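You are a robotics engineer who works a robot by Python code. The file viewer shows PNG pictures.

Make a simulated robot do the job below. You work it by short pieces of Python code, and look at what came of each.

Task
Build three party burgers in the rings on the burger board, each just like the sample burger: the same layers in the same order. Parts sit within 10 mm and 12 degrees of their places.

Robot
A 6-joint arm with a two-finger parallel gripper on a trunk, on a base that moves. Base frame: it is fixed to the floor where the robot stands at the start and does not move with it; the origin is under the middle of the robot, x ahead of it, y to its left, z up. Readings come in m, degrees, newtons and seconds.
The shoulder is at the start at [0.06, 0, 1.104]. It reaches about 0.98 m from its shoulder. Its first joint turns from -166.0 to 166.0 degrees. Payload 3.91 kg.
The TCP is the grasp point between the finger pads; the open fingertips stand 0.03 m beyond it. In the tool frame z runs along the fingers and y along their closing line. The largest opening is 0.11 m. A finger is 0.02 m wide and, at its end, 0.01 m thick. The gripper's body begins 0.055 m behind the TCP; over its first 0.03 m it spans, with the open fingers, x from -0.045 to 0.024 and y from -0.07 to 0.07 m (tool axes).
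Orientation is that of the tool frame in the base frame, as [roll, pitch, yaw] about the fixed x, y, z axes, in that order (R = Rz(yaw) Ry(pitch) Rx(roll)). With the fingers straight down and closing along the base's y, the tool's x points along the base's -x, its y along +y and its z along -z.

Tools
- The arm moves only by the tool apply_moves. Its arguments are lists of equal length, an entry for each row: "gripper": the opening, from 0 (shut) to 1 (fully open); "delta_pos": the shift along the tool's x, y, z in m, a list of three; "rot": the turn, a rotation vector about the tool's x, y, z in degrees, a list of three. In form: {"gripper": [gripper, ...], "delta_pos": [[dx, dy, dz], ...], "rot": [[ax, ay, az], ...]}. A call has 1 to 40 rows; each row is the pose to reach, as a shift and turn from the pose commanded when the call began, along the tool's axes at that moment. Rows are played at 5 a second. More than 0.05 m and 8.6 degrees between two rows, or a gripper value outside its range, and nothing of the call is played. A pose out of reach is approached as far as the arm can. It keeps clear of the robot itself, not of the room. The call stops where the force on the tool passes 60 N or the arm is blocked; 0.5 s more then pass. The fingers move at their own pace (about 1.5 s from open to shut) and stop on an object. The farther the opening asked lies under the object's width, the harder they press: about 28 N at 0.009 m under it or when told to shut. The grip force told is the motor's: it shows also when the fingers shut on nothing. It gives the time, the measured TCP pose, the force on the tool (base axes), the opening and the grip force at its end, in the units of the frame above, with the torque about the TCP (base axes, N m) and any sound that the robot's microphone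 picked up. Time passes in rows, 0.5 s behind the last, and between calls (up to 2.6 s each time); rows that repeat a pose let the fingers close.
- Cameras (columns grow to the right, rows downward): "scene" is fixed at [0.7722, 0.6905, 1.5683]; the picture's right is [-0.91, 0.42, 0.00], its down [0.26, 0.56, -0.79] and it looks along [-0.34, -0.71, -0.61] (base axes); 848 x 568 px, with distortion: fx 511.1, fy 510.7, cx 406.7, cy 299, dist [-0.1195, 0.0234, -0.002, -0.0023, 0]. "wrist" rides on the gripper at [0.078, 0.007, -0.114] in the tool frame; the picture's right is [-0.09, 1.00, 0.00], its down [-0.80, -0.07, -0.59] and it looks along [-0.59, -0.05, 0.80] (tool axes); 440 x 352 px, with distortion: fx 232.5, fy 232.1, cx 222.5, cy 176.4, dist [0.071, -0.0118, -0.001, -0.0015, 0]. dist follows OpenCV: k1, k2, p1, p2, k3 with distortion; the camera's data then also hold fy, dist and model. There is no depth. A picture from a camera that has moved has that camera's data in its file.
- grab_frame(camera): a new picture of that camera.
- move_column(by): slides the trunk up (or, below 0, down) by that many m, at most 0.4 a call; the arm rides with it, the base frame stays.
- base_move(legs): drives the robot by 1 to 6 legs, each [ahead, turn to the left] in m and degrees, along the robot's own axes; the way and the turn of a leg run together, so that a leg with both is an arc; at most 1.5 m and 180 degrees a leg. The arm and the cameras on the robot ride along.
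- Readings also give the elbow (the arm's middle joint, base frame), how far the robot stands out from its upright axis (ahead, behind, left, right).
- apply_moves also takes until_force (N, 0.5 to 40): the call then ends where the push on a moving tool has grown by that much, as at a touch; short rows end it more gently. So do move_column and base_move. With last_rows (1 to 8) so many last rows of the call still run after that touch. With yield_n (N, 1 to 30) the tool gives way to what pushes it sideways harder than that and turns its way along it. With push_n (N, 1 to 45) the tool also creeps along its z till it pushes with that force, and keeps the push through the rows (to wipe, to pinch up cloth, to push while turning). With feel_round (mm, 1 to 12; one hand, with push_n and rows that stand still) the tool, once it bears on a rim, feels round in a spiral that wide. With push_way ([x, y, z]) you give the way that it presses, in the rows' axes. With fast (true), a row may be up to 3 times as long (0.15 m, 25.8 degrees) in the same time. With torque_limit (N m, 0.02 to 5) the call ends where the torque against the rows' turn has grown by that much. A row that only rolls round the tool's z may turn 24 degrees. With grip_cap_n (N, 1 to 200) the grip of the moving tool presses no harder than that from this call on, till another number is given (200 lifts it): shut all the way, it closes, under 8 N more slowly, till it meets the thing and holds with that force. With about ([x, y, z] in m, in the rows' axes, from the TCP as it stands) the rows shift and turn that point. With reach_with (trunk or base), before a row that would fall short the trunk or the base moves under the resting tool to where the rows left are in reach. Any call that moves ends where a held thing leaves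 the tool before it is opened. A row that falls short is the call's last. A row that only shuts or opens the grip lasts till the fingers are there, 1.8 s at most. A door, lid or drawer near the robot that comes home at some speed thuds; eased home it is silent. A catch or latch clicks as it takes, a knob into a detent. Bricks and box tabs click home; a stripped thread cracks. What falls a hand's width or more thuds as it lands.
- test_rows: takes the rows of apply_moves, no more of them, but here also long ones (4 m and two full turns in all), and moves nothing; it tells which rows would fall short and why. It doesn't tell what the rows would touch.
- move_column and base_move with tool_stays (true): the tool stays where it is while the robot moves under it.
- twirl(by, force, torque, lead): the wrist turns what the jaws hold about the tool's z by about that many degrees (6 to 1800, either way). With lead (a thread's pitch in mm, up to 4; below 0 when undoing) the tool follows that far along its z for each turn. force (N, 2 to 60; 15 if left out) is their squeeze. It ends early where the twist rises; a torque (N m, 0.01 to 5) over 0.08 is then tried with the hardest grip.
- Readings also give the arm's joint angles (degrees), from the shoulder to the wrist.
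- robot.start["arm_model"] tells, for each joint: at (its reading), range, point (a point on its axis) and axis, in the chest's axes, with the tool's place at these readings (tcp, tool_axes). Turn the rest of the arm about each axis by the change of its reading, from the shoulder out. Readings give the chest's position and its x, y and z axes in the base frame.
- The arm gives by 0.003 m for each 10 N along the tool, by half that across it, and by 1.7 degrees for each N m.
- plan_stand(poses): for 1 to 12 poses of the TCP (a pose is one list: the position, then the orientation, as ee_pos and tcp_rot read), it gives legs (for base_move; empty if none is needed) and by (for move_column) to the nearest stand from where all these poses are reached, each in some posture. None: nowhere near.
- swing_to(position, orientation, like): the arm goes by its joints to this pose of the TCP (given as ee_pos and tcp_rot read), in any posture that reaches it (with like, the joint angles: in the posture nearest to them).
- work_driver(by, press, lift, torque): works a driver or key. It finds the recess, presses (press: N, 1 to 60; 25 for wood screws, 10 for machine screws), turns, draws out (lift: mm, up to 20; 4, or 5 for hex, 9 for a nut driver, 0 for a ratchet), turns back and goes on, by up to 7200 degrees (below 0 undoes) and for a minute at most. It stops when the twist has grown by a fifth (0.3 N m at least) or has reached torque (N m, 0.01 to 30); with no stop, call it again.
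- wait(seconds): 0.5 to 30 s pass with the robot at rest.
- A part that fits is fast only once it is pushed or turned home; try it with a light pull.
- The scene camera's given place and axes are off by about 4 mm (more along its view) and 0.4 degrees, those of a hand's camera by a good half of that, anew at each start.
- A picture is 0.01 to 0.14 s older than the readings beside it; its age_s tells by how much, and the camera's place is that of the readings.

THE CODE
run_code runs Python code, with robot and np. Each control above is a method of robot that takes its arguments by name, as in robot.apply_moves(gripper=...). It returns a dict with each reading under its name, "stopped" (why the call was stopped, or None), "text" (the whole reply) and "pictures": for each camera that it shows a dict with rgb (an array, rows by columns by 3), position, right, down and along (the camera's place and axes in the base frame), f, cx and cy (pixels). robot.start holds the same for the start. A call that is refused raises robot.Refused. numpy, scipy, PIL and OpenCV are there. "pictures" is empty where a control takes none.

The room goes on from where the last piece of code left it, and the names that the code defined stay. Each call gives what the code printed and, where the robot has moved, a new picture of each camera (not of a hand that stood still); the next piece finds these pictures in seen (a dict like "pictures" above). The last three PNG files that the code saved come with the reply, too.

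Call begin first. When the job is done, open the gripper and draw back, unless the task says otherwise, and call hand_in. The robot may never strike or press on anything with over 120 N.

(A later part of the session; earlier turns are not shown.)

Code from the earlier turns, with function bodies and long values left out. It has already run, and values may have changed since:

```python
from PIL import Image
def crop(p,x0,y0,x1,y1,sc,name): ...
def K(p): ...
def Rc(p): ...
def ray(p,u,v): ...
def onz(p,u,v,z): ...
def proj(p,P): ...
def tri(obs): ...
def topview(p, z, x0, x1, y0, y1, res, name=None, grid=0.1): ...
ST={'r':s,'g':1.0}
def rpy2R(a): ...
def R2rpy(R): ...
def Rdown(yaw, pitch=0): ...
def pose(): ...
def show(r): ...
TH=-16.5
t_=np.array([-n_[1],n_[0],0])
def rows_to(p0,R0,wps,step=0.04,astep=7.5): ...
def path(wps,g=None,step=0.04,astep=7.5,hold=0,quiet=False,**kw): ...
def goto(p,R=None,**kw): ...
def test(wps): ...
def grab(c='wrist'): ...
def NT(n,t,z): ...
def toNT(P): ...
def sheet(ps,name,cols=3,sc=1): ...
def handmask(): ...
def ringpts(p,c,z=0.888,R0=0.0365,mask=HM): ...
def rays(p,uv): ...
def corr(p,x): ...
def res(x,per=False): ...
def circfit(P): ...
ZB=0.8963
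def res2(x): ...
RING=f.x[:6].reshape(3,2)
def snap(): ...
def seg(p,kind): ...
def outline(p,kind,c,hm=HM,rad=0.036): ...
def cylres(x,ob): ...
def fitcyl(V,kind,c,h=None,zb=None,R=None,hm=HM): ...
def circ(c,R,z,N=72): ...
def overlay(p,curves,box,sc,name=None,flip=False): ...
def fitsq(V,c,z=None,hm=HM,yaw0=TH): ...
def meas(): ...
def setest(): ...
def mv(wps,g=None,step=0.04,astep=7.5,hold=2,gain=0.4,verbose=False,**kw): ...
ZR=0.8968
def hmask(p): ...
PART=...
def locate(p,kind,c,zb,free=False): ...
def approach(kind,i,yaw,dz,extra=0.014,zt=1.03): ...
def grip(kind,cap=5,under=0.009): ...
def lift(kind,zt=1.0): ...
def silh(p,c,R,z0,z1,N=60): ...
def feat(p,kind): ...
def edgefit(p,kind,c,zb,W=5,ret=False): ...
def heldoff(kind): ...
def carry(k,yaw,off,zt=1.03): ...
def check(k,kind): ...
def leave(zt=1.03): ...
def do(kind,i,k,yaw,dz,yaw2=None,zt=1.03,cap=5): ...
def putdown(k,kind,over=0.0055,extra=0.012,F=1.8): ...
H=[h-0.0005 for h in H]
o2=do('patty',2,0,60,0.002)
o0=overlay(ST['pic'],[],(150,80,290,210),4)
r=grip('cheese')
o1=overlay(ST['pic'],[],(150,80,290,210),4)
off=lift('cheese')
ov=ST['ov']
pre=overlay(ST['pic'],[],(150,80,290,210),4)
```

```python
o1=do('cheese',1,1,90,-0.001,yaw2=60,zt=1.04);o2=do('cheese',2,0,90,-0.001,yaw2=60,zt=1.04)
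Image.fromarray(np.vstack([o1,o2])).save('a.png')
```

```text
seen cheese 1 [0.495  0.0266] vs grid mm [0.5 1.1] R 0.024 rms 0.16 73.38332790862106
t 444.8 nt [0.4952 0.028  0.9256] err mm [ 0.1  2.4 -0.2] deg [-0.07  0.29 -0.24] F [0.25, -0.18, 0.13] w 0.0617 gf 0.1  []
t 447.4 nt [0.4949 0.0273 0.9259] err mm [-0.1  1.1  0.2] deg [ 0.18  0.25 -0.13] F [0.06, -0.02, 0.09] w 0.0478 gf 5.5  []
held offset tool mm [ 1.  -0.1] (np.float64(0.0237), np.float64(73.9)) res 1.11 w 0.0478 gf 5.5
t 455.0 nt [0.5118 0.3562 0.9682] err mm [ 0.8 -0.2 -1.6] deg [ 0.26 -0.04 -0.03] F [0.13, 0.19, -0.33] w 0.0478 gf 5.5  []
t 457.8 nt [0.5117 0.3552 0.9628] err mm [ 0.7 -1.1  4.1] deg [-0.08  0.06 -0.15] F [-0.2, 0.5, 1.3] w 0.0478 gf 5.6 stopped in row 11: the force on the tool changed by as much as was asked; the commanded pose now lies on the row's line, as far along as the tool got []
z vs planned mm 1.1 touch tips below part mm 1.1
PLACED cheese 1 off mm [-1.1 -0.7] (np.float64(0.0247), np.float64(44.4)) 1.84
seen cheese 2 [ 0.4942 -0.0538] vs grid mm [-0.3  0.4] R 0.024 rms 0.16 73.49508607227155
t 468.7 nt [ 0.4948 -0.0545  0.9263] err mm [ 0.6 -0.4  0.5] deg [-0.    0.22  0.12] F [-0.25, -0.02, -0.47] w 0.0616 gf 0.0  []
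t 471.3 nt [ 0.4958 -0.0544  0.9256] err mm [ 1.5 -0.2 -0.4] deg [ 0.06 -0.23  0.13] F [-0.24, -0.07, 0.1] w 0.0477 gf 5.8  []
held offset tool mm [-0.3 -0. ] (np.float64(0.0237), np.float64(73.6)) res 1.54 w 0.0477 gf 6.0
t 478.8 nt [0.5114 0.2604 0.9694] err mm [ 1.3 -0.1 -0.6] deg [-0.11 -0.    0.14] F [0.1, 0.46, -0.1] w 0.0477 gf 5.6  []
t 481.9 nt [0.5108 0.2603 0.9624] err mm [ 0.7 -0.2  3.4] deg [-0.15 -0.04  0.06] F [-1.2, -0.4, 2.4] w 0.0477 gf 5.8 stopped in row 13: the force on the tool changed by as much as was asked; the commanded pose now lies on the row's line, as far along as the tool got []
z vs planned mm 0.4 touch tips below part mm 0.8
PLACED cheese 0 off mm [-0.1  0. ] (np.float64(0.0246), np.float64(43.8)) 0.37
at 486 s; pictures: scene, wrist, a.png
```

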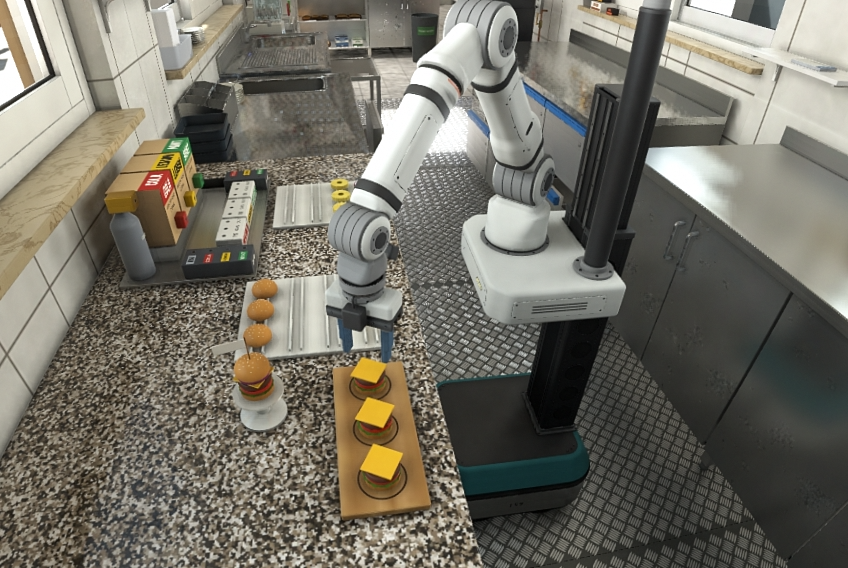

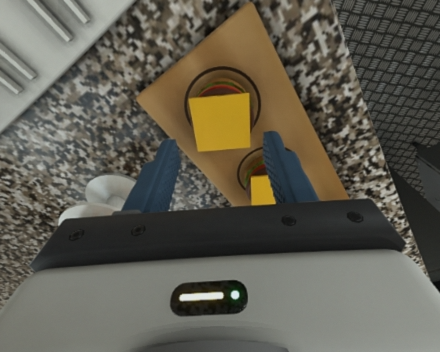

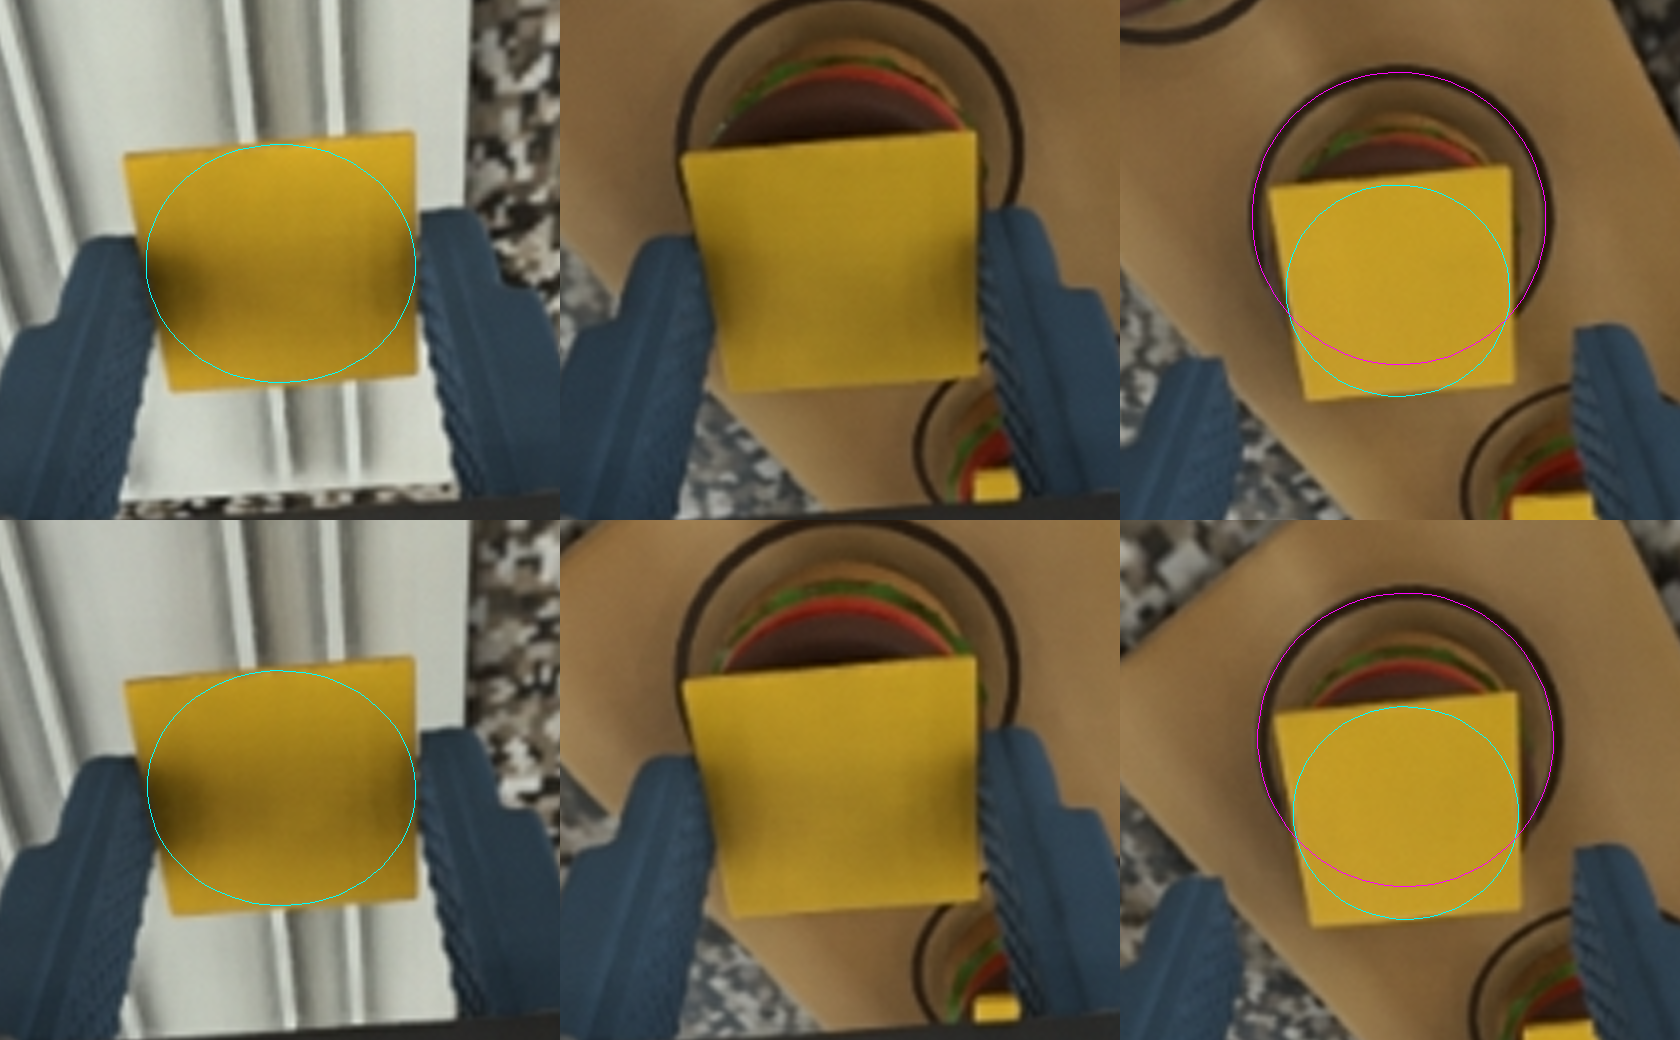

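```python
_locate=locate
def locate(p,kind,c,zb,free=False):
    if kind in('onion','top'):
        xy,n,e=edgefit(p,kind,c,zb);return xy,PART[kind]['R'],e,n
    return _locate(p,kind,c,zb,free)
leave(1.05)
r=approach('onion',0,60,0.0,zt=1.05);assert not r['stopped']
o0=overlay(ST['pic'],[],(150,80,290,210),4)
r=grip('onion');o1=overlay(ST['pic'],[],(150,80,290,210),4)
off=lift('onion')
Image.fromarray(np.hstack([o0,o1,ST['ov']])).save('a.png')
```

```text
seen onion 0 [ 0.4419 -0.3972] vs grid mm [-6.1  3.3] R 0.0262 rms 0.2 60
Traceback (most recent call last):
  File "code39", line 8, in <module>
    r=approach('onion',0,60,0.0,zt=1.05);assert not r['stopped']
  File "code24", line 34, in approach
    assert np.linalg.norm(xy-c[:2])<0.005 and e<1.6
           ^^^^^^^^^^^^^^^^^^^^^^^^^^^^^^^^^^^^^^^^
AssertionError
at 492 s; pictures: scene, wrist
```

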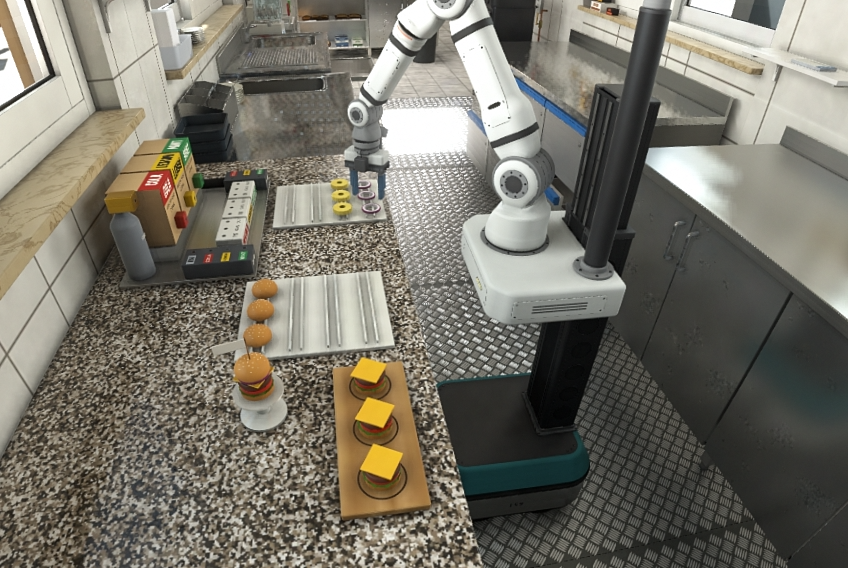

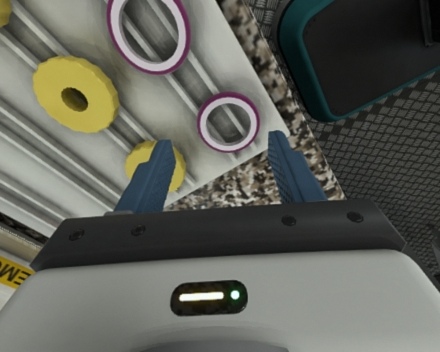

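```python
POS={('onion',0):(0.442,-0.3975),('onion',1):(0.448,-0.4806),('onion',2):(0.4529,-0.555),('top',2):(0.7124,-0.0505)}
def approach(kind,i,yaw,dz,extra=0.014,zt=1.03):
    d=PART[kind];c=NT(*POS.get((kind,i),(d['n'],d['ts'][i])),0);R=Rdown(TH+yaw);g=(2*d['R']+extra)/0.11
    p0=ST['cp'];w=[]
    if np.linalg.norm(p0[:2]-c[:2])>0.02:
        if p0[2]<zt-0.005: w.append(([p0[0],p0[1],zt],ST['cR']))
        mv(w+[(c+[0,0,zt],R)],g=g,hold=1)
    z1=0.965 if kind!='top' else 0.975
    mv([(c+[0,0,z1],R)],step=0.025,g=g)
    p=ST['pic'];xy,rr,e,a=locate(p,kind,c,ZR,True)
    print('seen',kind,i,toNT([*xy,0])[:2],'vs expected mm',(toNT([*(xy-c[:2]),0])[:2]*1000).round(1),'R',round(rr,4),'rms',round(e,2),a)
    assert np.linalg.norm(xy-c[:2])<0.005 and e<1.6
    xy=0.7*(ST['cp'][:2]+xy-p['tp'][:2])+0.3*c[:2]
    mv([([*xy,z1-0.017],R)],step=0.01,gain=0.3)
    r=mv([([*xy,ZR+0.03+dz],R)],step=0.003,until_force=2.5,verbose=True,gain=0.3)
    if r['stopped'] and ST['cp'][2]<ZR+0.0315:
        r=mv([(ST['cp']+[0,0,0.0008],R)],verbose=True,gain=0)
    return r
r=approach('onion',0,70,0.001,zt=1.05);assert not r['stopped']
o0=overlay(ST['pic'],[],(150,80,290,210),4)
r=grip('onion');o1=overlay(ST['pic'],[],(150,80,290,210),4)
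off=lift('onion')
Image.fromarray(np.hstack([o0,o1,ST['ov']])).save('a.png')
```

```text
seen onion 0 [ 0.4422 -0.3963] vs expected mm [0.2 1.2] R 0.0262 rms 0.2 60
t 495.8 nt [ 0.4425 -0.3969  0.9284] err mm [0.5 0.1 0.6] deg [ 0.07  0.09 -0.14] F [0.09, 0.14, 0.18] w 0.0665 gf 0.1  []
t 498.4 nt [ 0.4419 -0.3968  0.9284] err mm [-0.2  0.1  0.4] deg [ 0.04  0.07 -0.09] F [0.12, -0.2, 0.11] w 0.0527 gf 5.8  []
held offset tool mm [0.2 0.2] 48 res 0.32 w 0.0527 gf 6.3
at 501 s; pictures: scene, wrist, a.png
```

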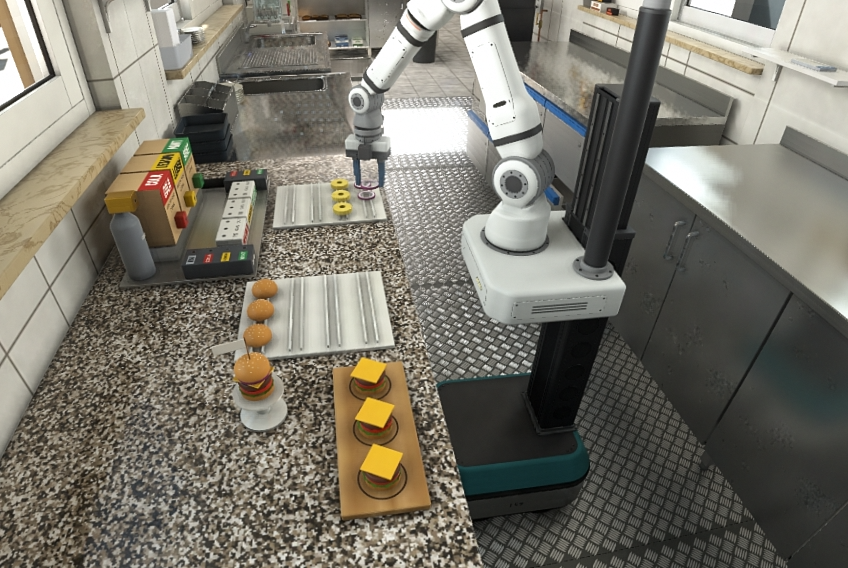

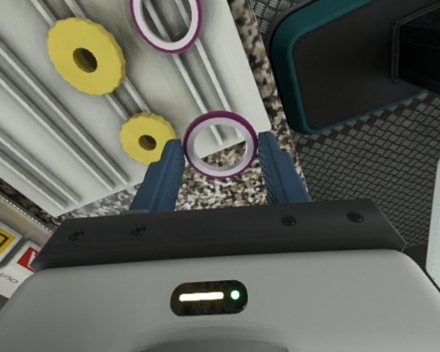

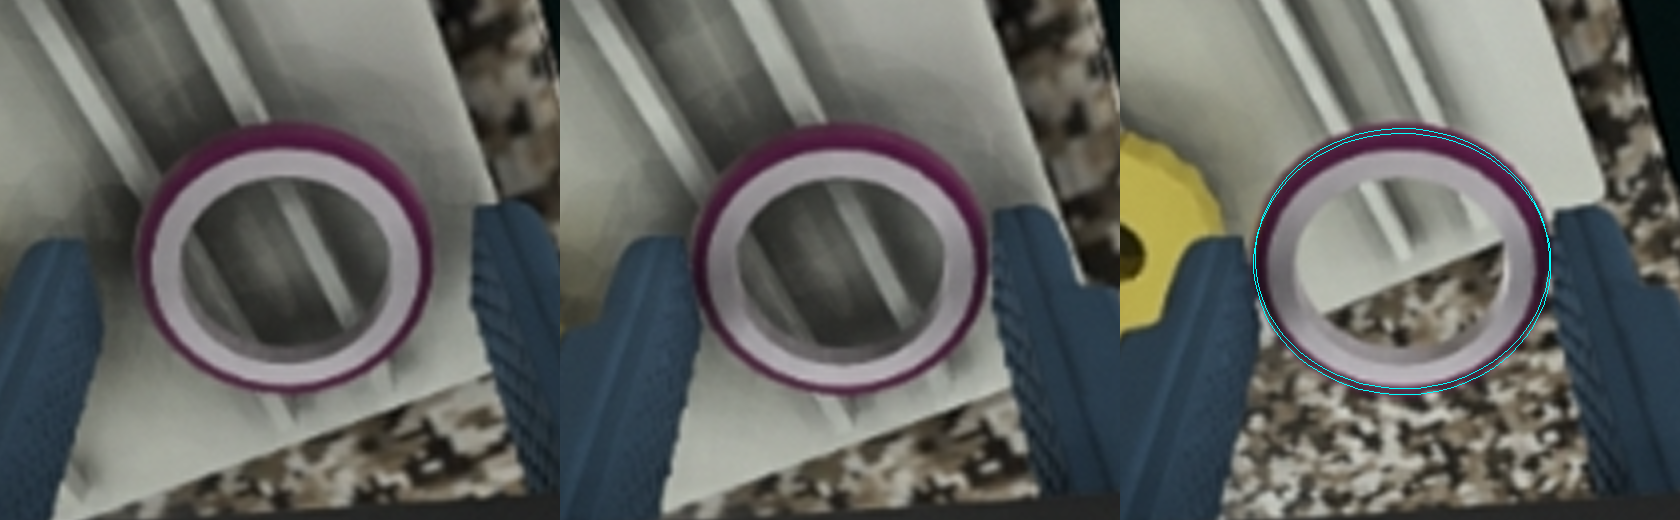

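```python
ov=ST['ov'];carry(2,60,off,zt=1.05);assert ST['r']['grip_force']>2
pre=overlay(ST['pic'],[],(150,80,290,210),4)
putdown(2,'onion')
Image.fromarray(np.hstack([ov,pre,ST['ov2']])).save('a.png')
```

```text
t 509.0 nt [0.5095 0.4503 0.9743] err mm [-1.6  0.1 -0.7] deg [ 0.12 -0.2  -0.04] F [-0.33, -0.15, 0.01] w 0.0527 gf 6.0  []
t 512.2 nt [0.5102 0.4496 0.9676] err mm [-0.8 -0.6  6.1] deg [ 0.13 -0.21  0.01] F [0.3, -0.4, 0.4] w 0.0527 gf 5.8 stopped in row 13: the force on the tool changed by as much as was asked; the commanded pose now lies on the row's line, as far along as the tool got []
z vs planned mm 0.6 touch tips below part mm 0
PLACED onion 2 off mm [-1.   0.3] 60 0.21
at 516 s; pictures: scene, wrist, a.png
```

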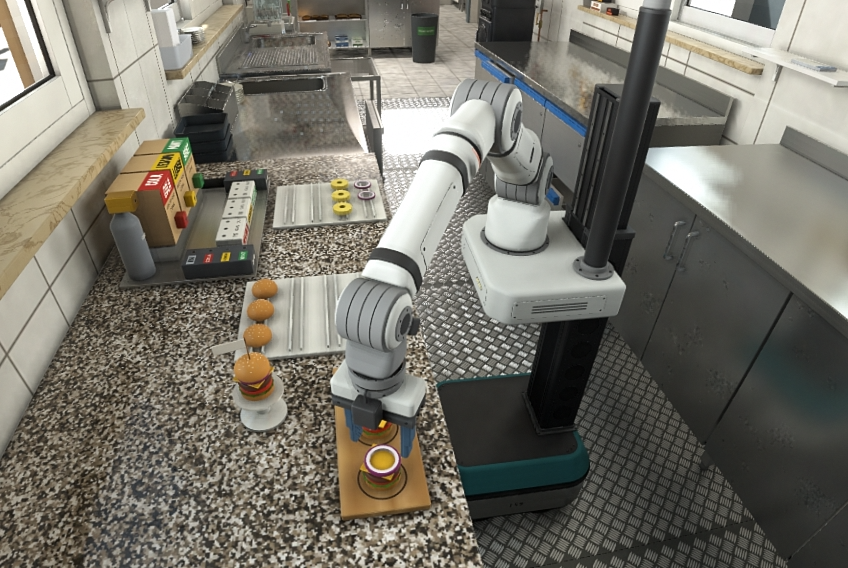

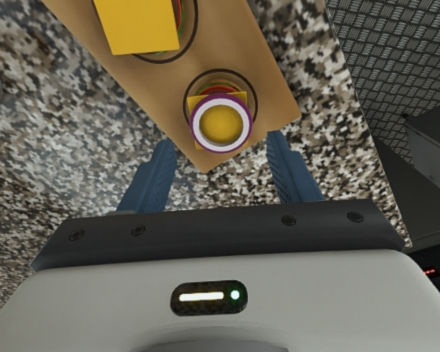

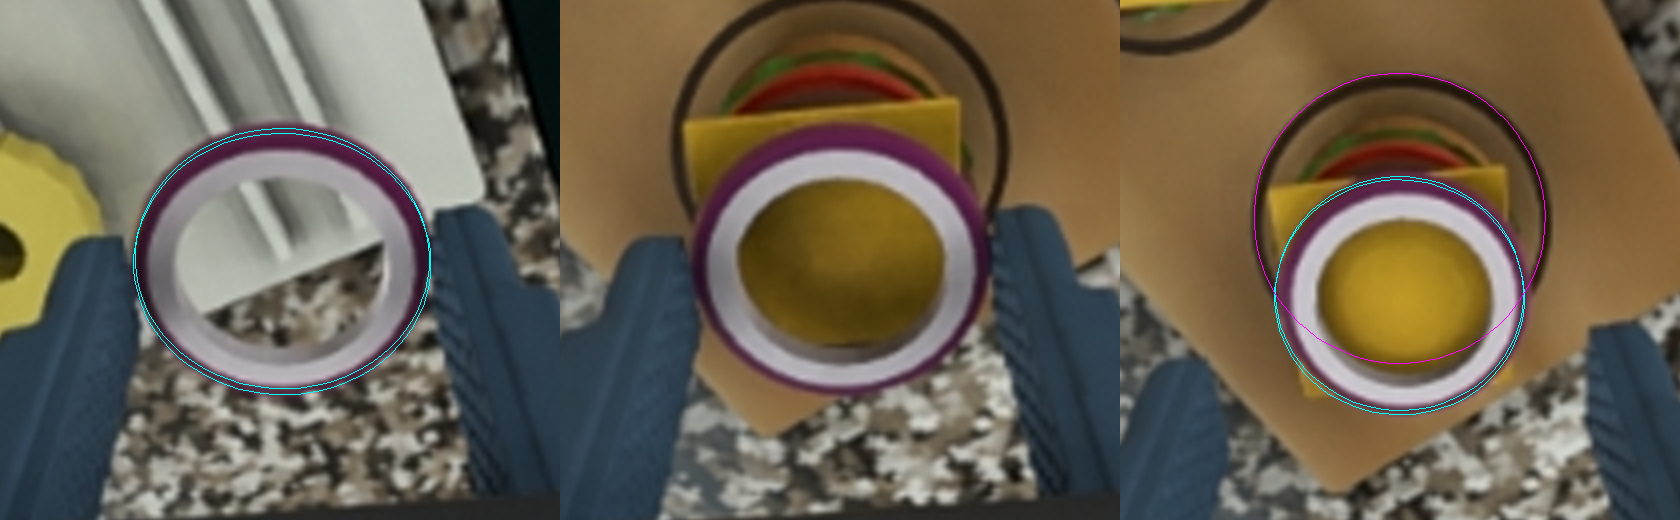

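```python
o1=do('onion',1,1,55,0.001,yaw2=60,zt=1.05);o2=do('onion',2,0,35,0.0013,yaw2=60,zt=1.05)
Image.fromarray(np.vstack([o1,o2])).save('a.png')
```

```text
seen onion 1 [ 0.448  -0.4798] vs expected mm [0.  0.8] R 0.0262 rms 0.2 60
t 527.4 nt [ 0.4484 -0.4797  0.9292] err mm [-0.5  1.2  1.4] deg [0.13 0.22 0.19] F [0.13, -0.57, -0.19] w 0.0671 gf 0.1  []
t 529.8 nt [ 0.4484 -0.4798  0.9288] err mm [-0.3  0.7  0.5] deg [0.08 0.14 0.12] F [0.06, -0.02, 0.1] w 0.0536 gf 3.0  []
held offset tool mm [ 0.3 -0. ] 51 res 0.34 w 0.0536 gf 3.4
t 540.4 nt [0.5108 0.3548 0.9752] err mm [ 0.1 -0.9 -0. ] deg [-0.06 -0.06 -0.02] F [-0.13, -0.08, -0.13] w 0.0528 gf 5.1  []
t 544.0 nt [0.5105 0.3559 0.966 ] err mm [-0.1  0.3  4.2] deg [-0.07 -0.04 -0.02] F [-0.9, 1.4, 0.9] w 0.0528 gf 5.1 stopped in row 15: the force on the tool changed by as much as was asked; the commanded pose now lies on the row's line, as far along as the tool got []
z vs planned mm -1.3 touch tips below part mm 0
PLACED onion 1 off mm [-0.2 -0.4] 59 0.22
seen onion 2 [ 0.4533 -0.5544] vs expected mm [0.4 0.6] R 0.0262 rms 0.23 60
t 558.3 nt [ 0.4533 -0.5547  0.929 ] err mm [-0.6  0.9  0.9] deg [ 0.15 -0.01  0.35] F [0.02, -0.06, 0.47] w 0.0667 gf 0.0  []
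t 560.9 nt [ 0.4536 -0.5548  0.9288] err mm [-0.1  0.5  0.4] deg [0.09 0.   0.25] F [-0.15, 0.18, -0.1] w 0.0532 gf 6.5  []
held offset tool mm [ 0.7 -0.2] 51 res 0.21 w 0.0532 gf 7.4
t 571.2 nt [0.5102 0.2616 0.9757] err mm [-0.3  0.1  0.4] deg [-0.11 -0.16  0.02] F [0.42, -0.13, -0.12] w 0.0532 gf 6.8  []
t 574.8 nt [0.51   0.2604 0.9665] err mm [-0.5 -1.1  4.7] deg [-0.11 -0.12 -0.01] F [-1.3, 0.3, 1.0] w 0.0532 gf 6.9 stopped in row 15: the force on the tool changed by as much as was asked; the commanded pose now lies on the row's line, as far along as the tool got []
z vs planned mm -0.8 touch tips below part mm 0
PLACED onion 0 off mm [-0.7 -0.6] 58 0.22
at 579 s; pictures: scene, wrist, a.png
```

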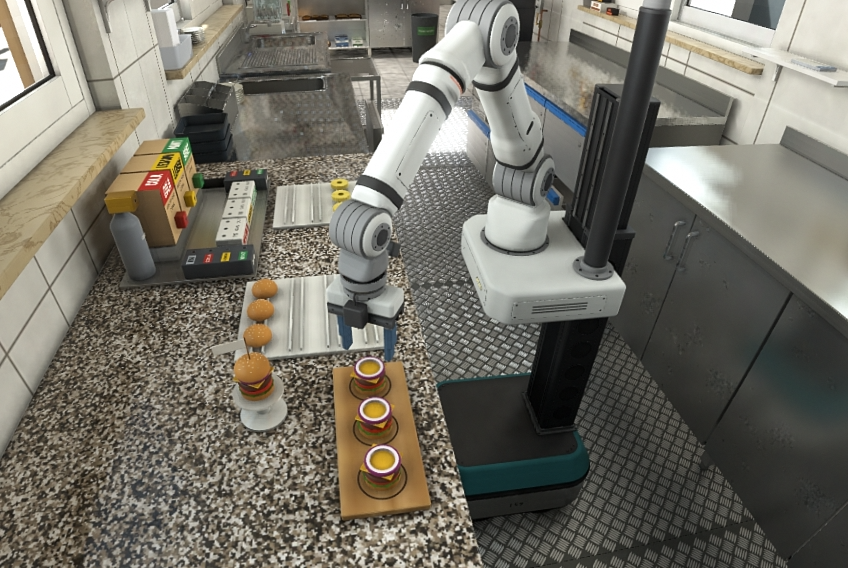

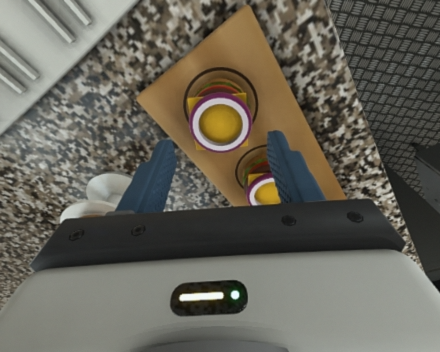

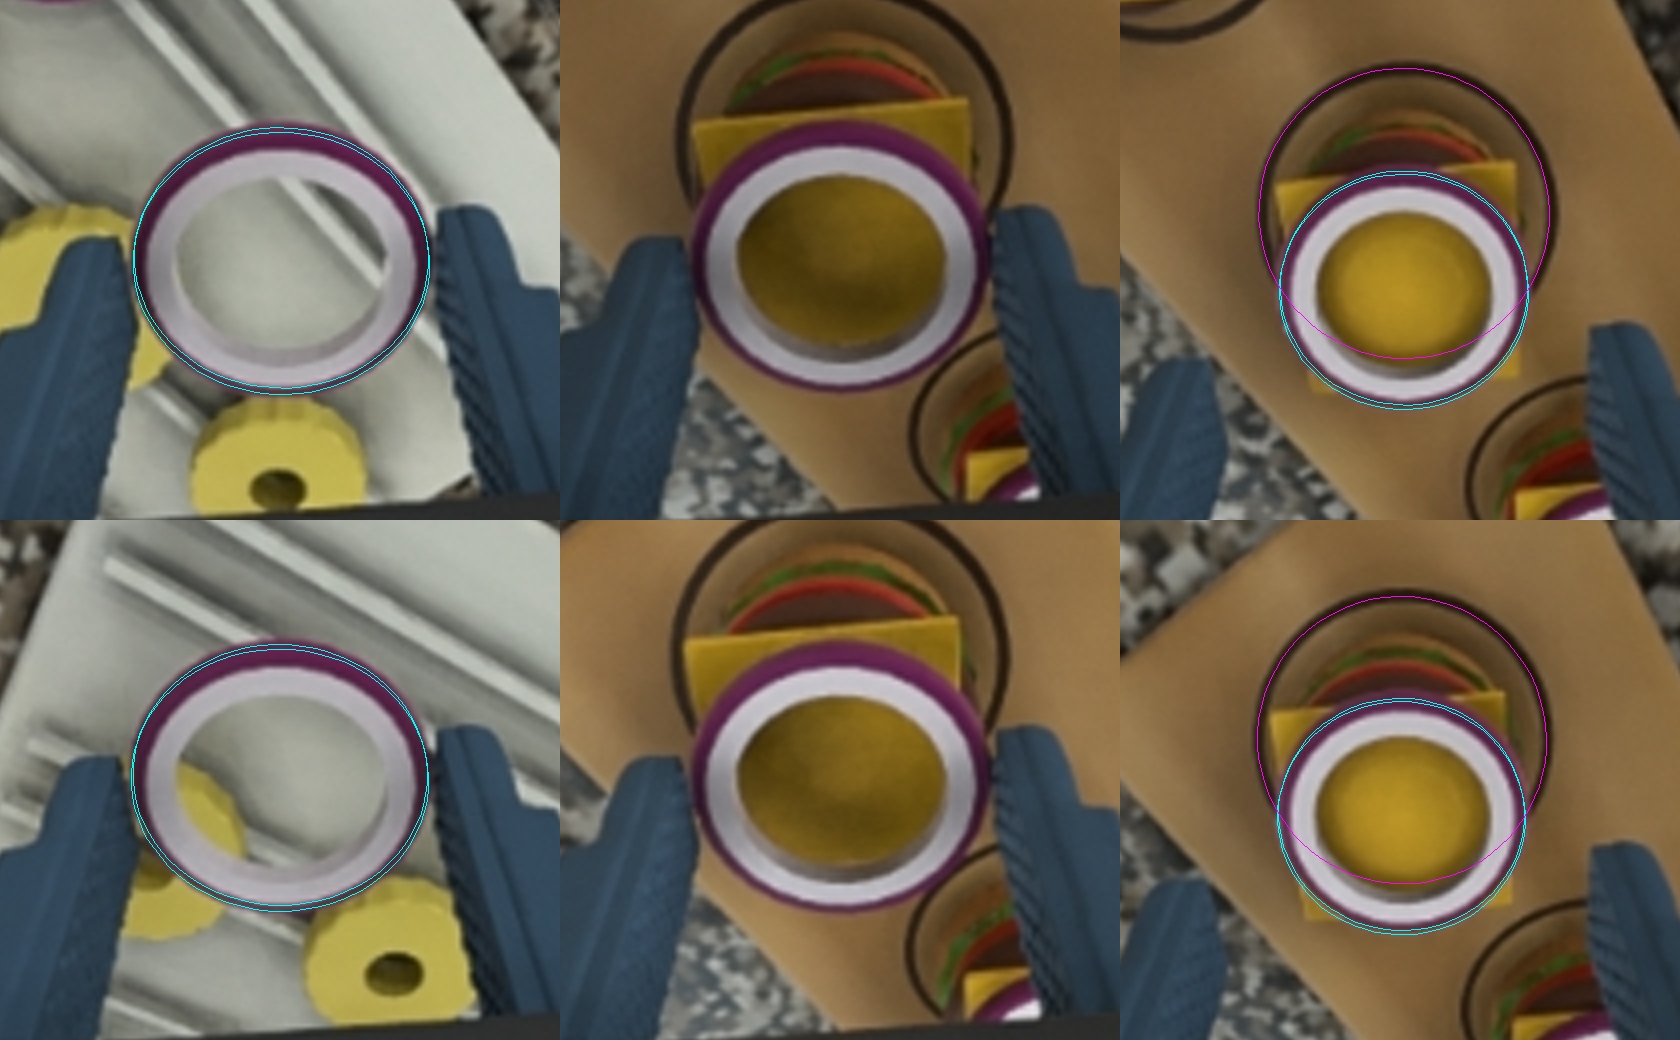

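```python
H=[h-0.0005 for h in H]
leave(1.06)
r=approach('top',0,75,0.001,zt=1.06);assert not r['stopped']
o0=overlay(ST['pic'],[],(150,80,290,210),4)
r=grip('top');o1=overlay(ST['pic'],[],(150,80,290,210),4)
off=lift('top')
Image.fromarray(np.hstack([o0,o1,ST['ov']])).save('a.png')
```

```text
seen top 0 [0.7172 0.1042] vs expected mm [ 1.7 -1. ] R 0.0273 rms 0.24 60
t 587.1 nt [0.7174 0.1039 0.9287] err mm [ 0.8 -0.5  0.9] deg [ 0.03  0.19 -0.32] F [0.08, -0.37, 0.04] w 0.0683 gf 0.0  []
t 589.7 nt [0.7174 0.1031 0.9275] err mm [ 0.6 -1.1 -0.6] deg [ 0.02 -0.1  -0.2 ] F [-0.1, 0.06, 0.19] w 0.055 gf 5.2  []
held offset tool mm [-0.4  0.1] 50 res 0.27 w 0.0549 gf 4.9
at 592 s; pictures: scene, wrist, a.png
```

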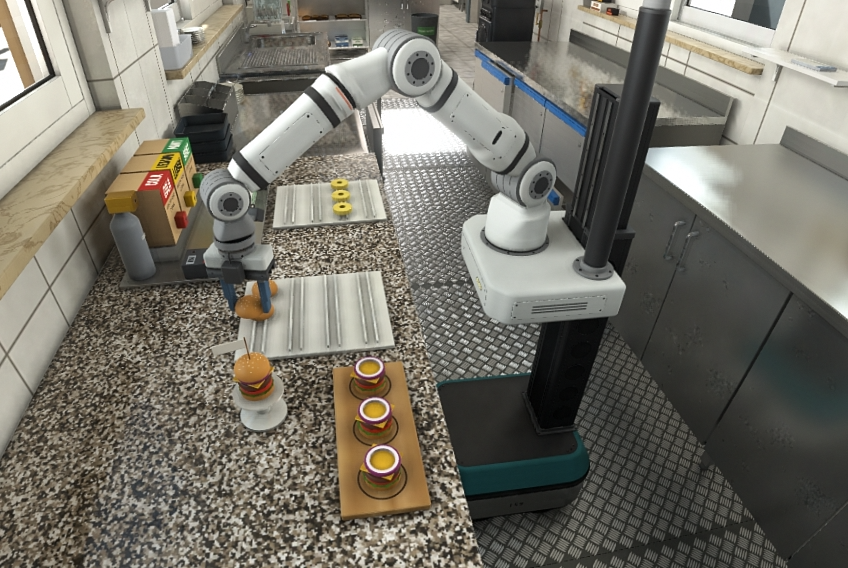

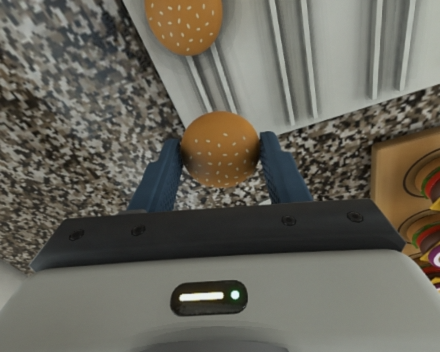

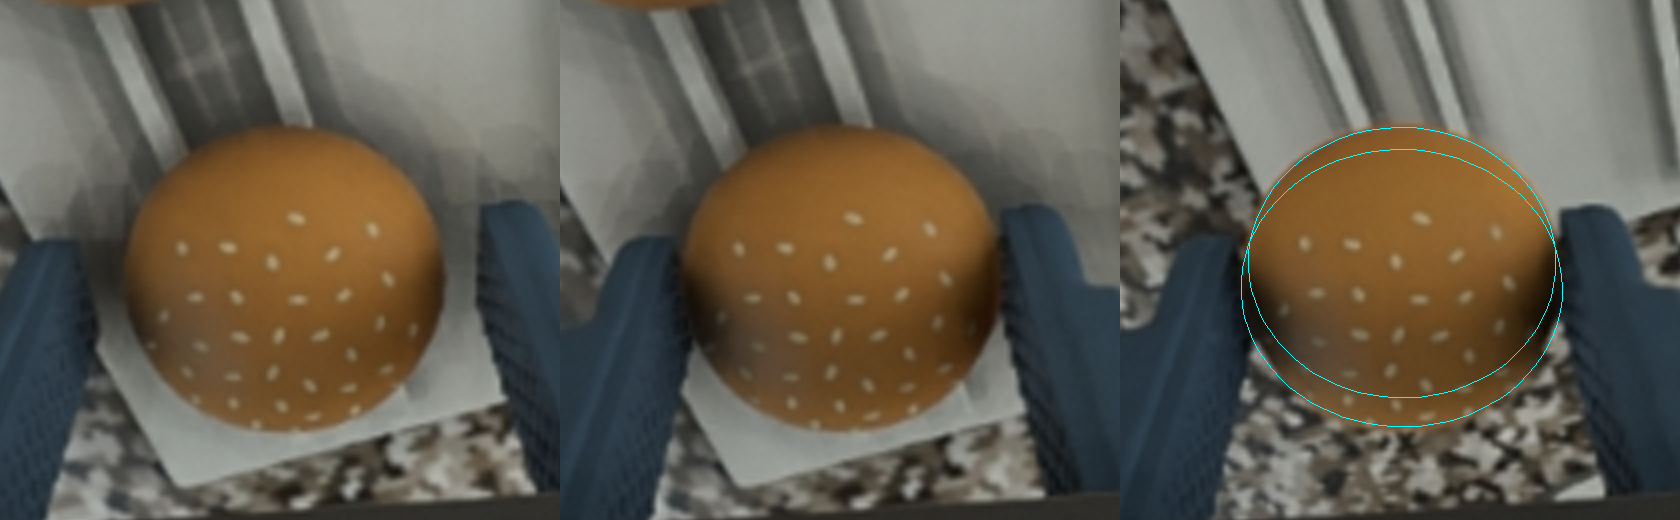

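```python
ov=ST['ov'];carry(2,60,off,zt=1.06);assert ST['r']['grip_force']>2
pre=overlay(ST['pic'],[],(150,80,290,210),4)
putdown(2,'top')
Image.fromarray(np.hstack([ov,pre,ST['ov2']])).save('a.png')
```

```text
t 598.1 nt [0.5123 0.4488 0.9815] err mm [ 1.7 -0.9  0.9] deg [-0.13 -0.18  0.17] F [0.5, -0.31, -0.37] w 0.0549 gf 5.1  []
t 601.9 nt [0.5117 0.4495 0.9735] err mm [ 1.1 -0.1  6.5] deg [-0.1  -0.2   0.13] F [0.2, -1.0, 1.2] w 0.0549 gf 4.5 stopped in row 16: the force on the tool changed by as much as was asked; the commanded pose now lies on the row's line, as far along as the tool got []
z vs planned mm 1.0 touch tips below part mm 0
PLACED top 2 off mm [-0.2  0.1] 40 0.25
at 605 s; pictures: scene, wrist, a.png
```

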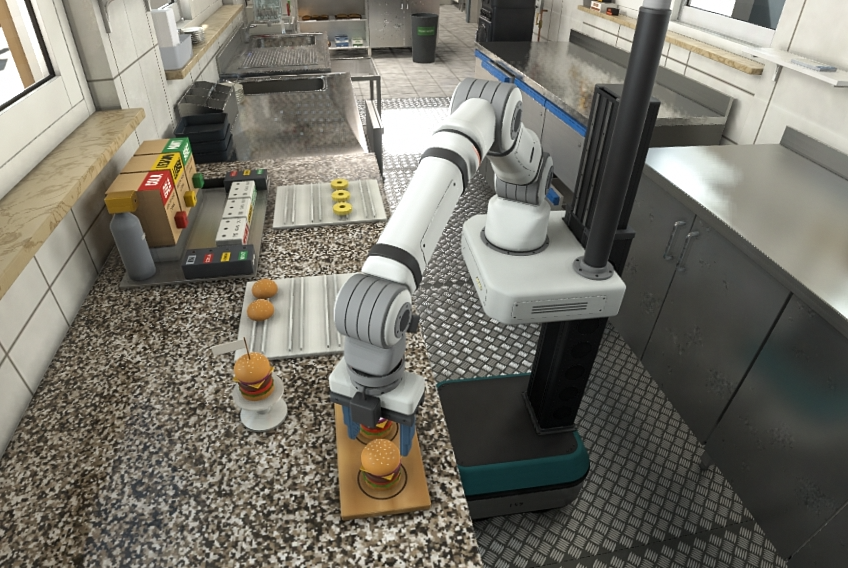

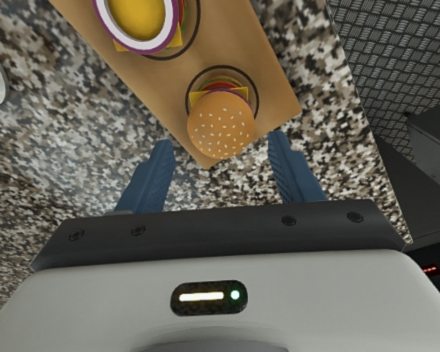

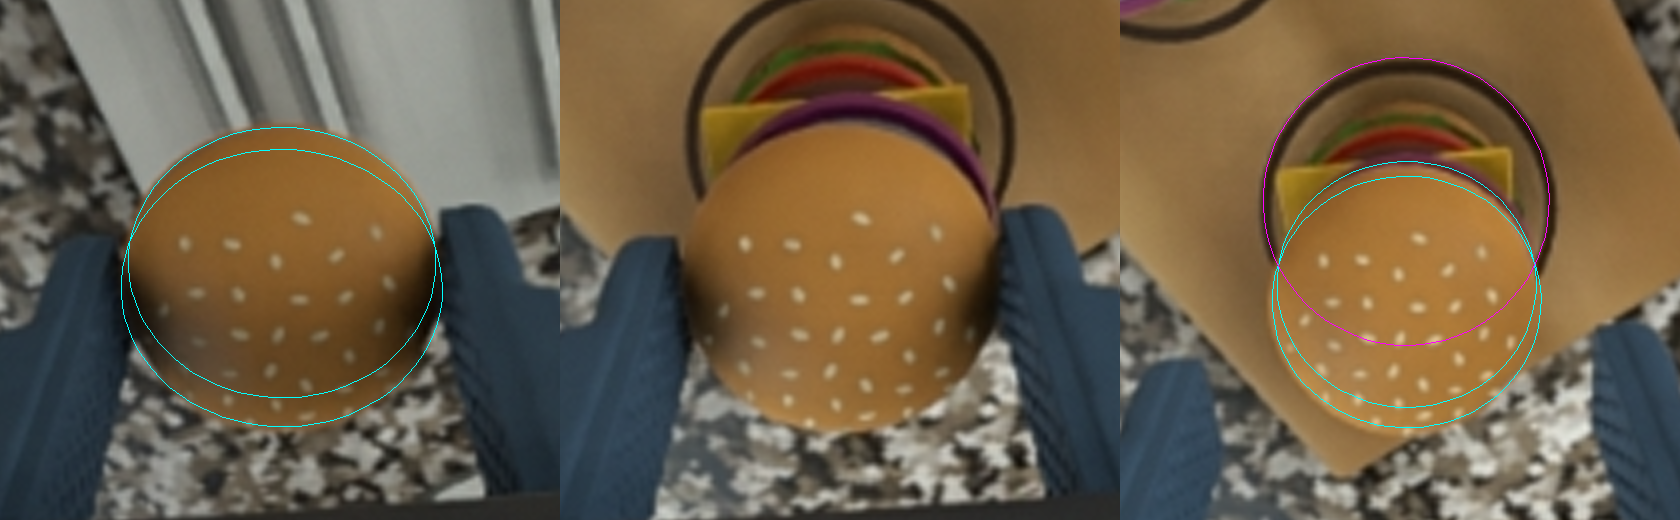

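```python
o1=do('top',1,1,75,0.0012,yaw2=60,zt=1.06);o2=do('top',2,0,75,0.0012,yaw2=60,zt=1.06)
Image.fromarray(np.vstack([o1,o2])).save('a.png')
```

```text
seen top 1 [0.7163 0.0245] vs expected mm [ 0.8 -1. ] R 0.0273 rms 0.22 60
t 614.5 nt [0.7155 0.025  0.9286] err mm [-0.3  1.   0.6] deg [-0.32 -0.06 -0.09] F [-0.19, -0.26, -0.19] w 0.0685 gf 0.1  []
t 617.1 nt [0.7156 0.0253 0.9285] err mm [-0.1  1.   0.4] deg [-0.23  0.02 -0.06] F [0.15, -0.06, 0.14] w 0.055 gf 3.9  []
held offset tool mm [ 0.5 -0.1] 52 res 0.32 w 0.055 gf 3.9
t 625.3 nt [0.5112 0.355  0.9821] err mm [ 0.4 -0.9  1.5] deg [ 0.    0.14 -0.01] F [0.5, -0.11, -0.12] w 0.055 gf 4.2  []
t 628.9 nt [0.5114 0.3554 0.9735] err mm [ 0.6 -0.5  6.3] deg [-0.02  0.12 -0.05] F [0.5, 0.6, 1.1] w 0.055 gf 4.3 stopped in row 15: the force on the tool changed by as much as was asked; the commanded pose now lies on the row's line, as far along as the tool got []
z vs planned mm 0.8 touch tips below part mm 0
PLACED top 1 off mm [ 1.  -1.6] 50 0.38
seen top 2 [ 0.7108 -0.0503] vs expected mm [-1.6  0.2] R 0.0273 rms 0.23 59
t 641.5 nt [ 0.7122 -0.0508  0.9272] err mm [ 0.2 -0.7 -0.8] deg [-0.08 -0.15  0.32] F [0.21, -0.06, -0.24] w 0.0691 gf 0.1  []
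t 644.1 nt [ 0.7128 -0.0509  0.9277] err mm [ 0.7 -0.6 -0.1] deg [-0.11  0.01 -0.43] F [0.0, 0.19, 0.0] w 0.0547 gf 5.9  []
held offset tool mm [-0.5  0.2] 43 res 0.14 w 0.0545 gf 4.9
t 652.1 nt [0.5102 0.2608 0.9805] err mm [-0.   0.5  0.2] deg [ 0.13 -0.13 -0.22] F [-0.17, 0.02, -0.39] w 0.0545 gf 5.7  []
t 655.5 nt [0.5098 0.2591 0.9719] err mm [-0.5 -1.2  5.1] deg [ 0.15 -0.15  0.32] F [0.8, 0.4, 1.3] w 0.0545 gf 4.8 stopped in row 15: the force on the tool changed by as much as was asked; the commanded pose now lies on the row's line, as far along as the tool got []
z vs planned mm -0.4 touch tips below part mm 0
PLACED top 0 off mm [1.2 0.7] 51 0.47
at 659 s; pictures: scene, wrist, a.png
```

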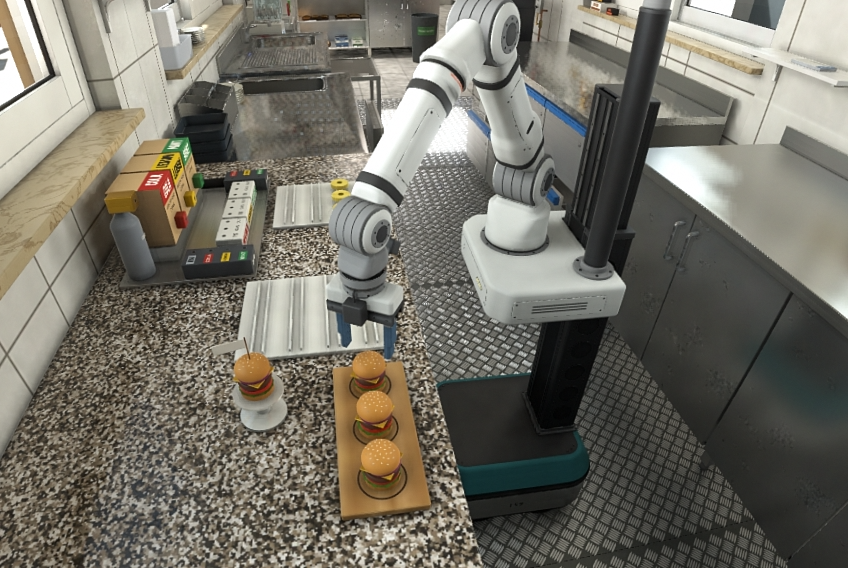

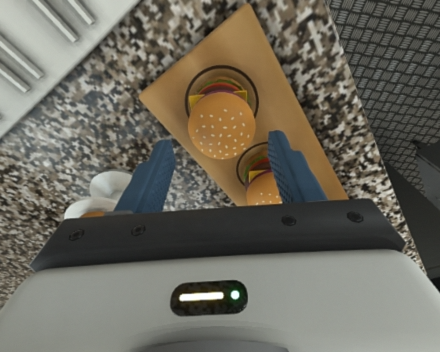

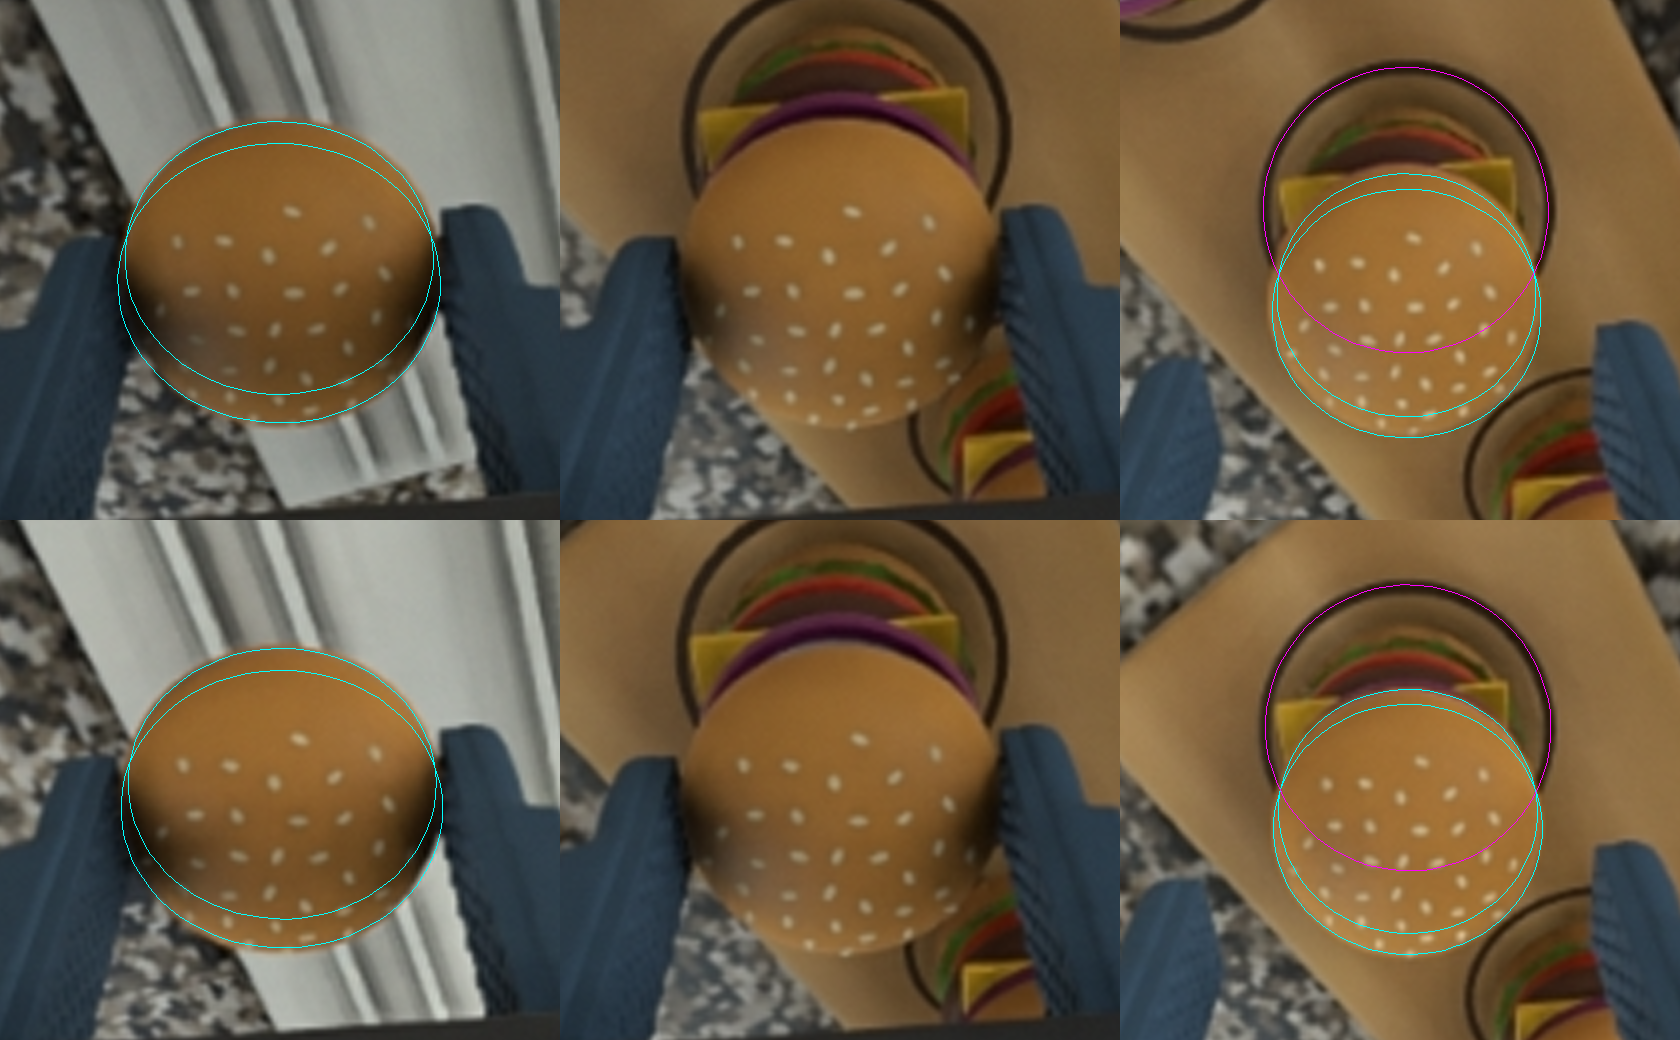

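```python
p=toNT(ST['cp'])
mv([(NT(p[0],p[1],1.08),None)],g=1.0,grip_cap_n=200)
R=Rdown(TH,45)
wps=[(NT(0.41,0.355,1.08),Rdown(TH,20)),(NT(0.405,0.355,1.03),R),(NT(0.405,0.355,0.96),R)]
print(test(wps))
mv(wps,step=0.025,verbose=True)
FV=ST['pic']
cur=[]
for k in range(3):
    cur.append((circ(RING[k],0.0358,ZB),(255,0,255)))
    for dt in(-0.0275,0.0275): cur.append((np.array([[*RING[k],ZB],[*RING[k],ZB+0.06]])+dt*t_,(0,255,255)))
overlay(FV,[],(70,50,380,210),5,'a.png',True);overlay(FV,cur,(70,50,380,210),5,'b.png',True);
```

```text
every row is in reach
t 663.9 nt [0.4049 0.3542 0.9593] err mm [-0.1 -0.8 -0.7] deg [-0.06  0.08 -0.1 ] F [-0.15, 0.26, -0.32] w 0.11 gf 0.1  []
at 664 s; pictures: scene, wrist, a.png, b.png
```

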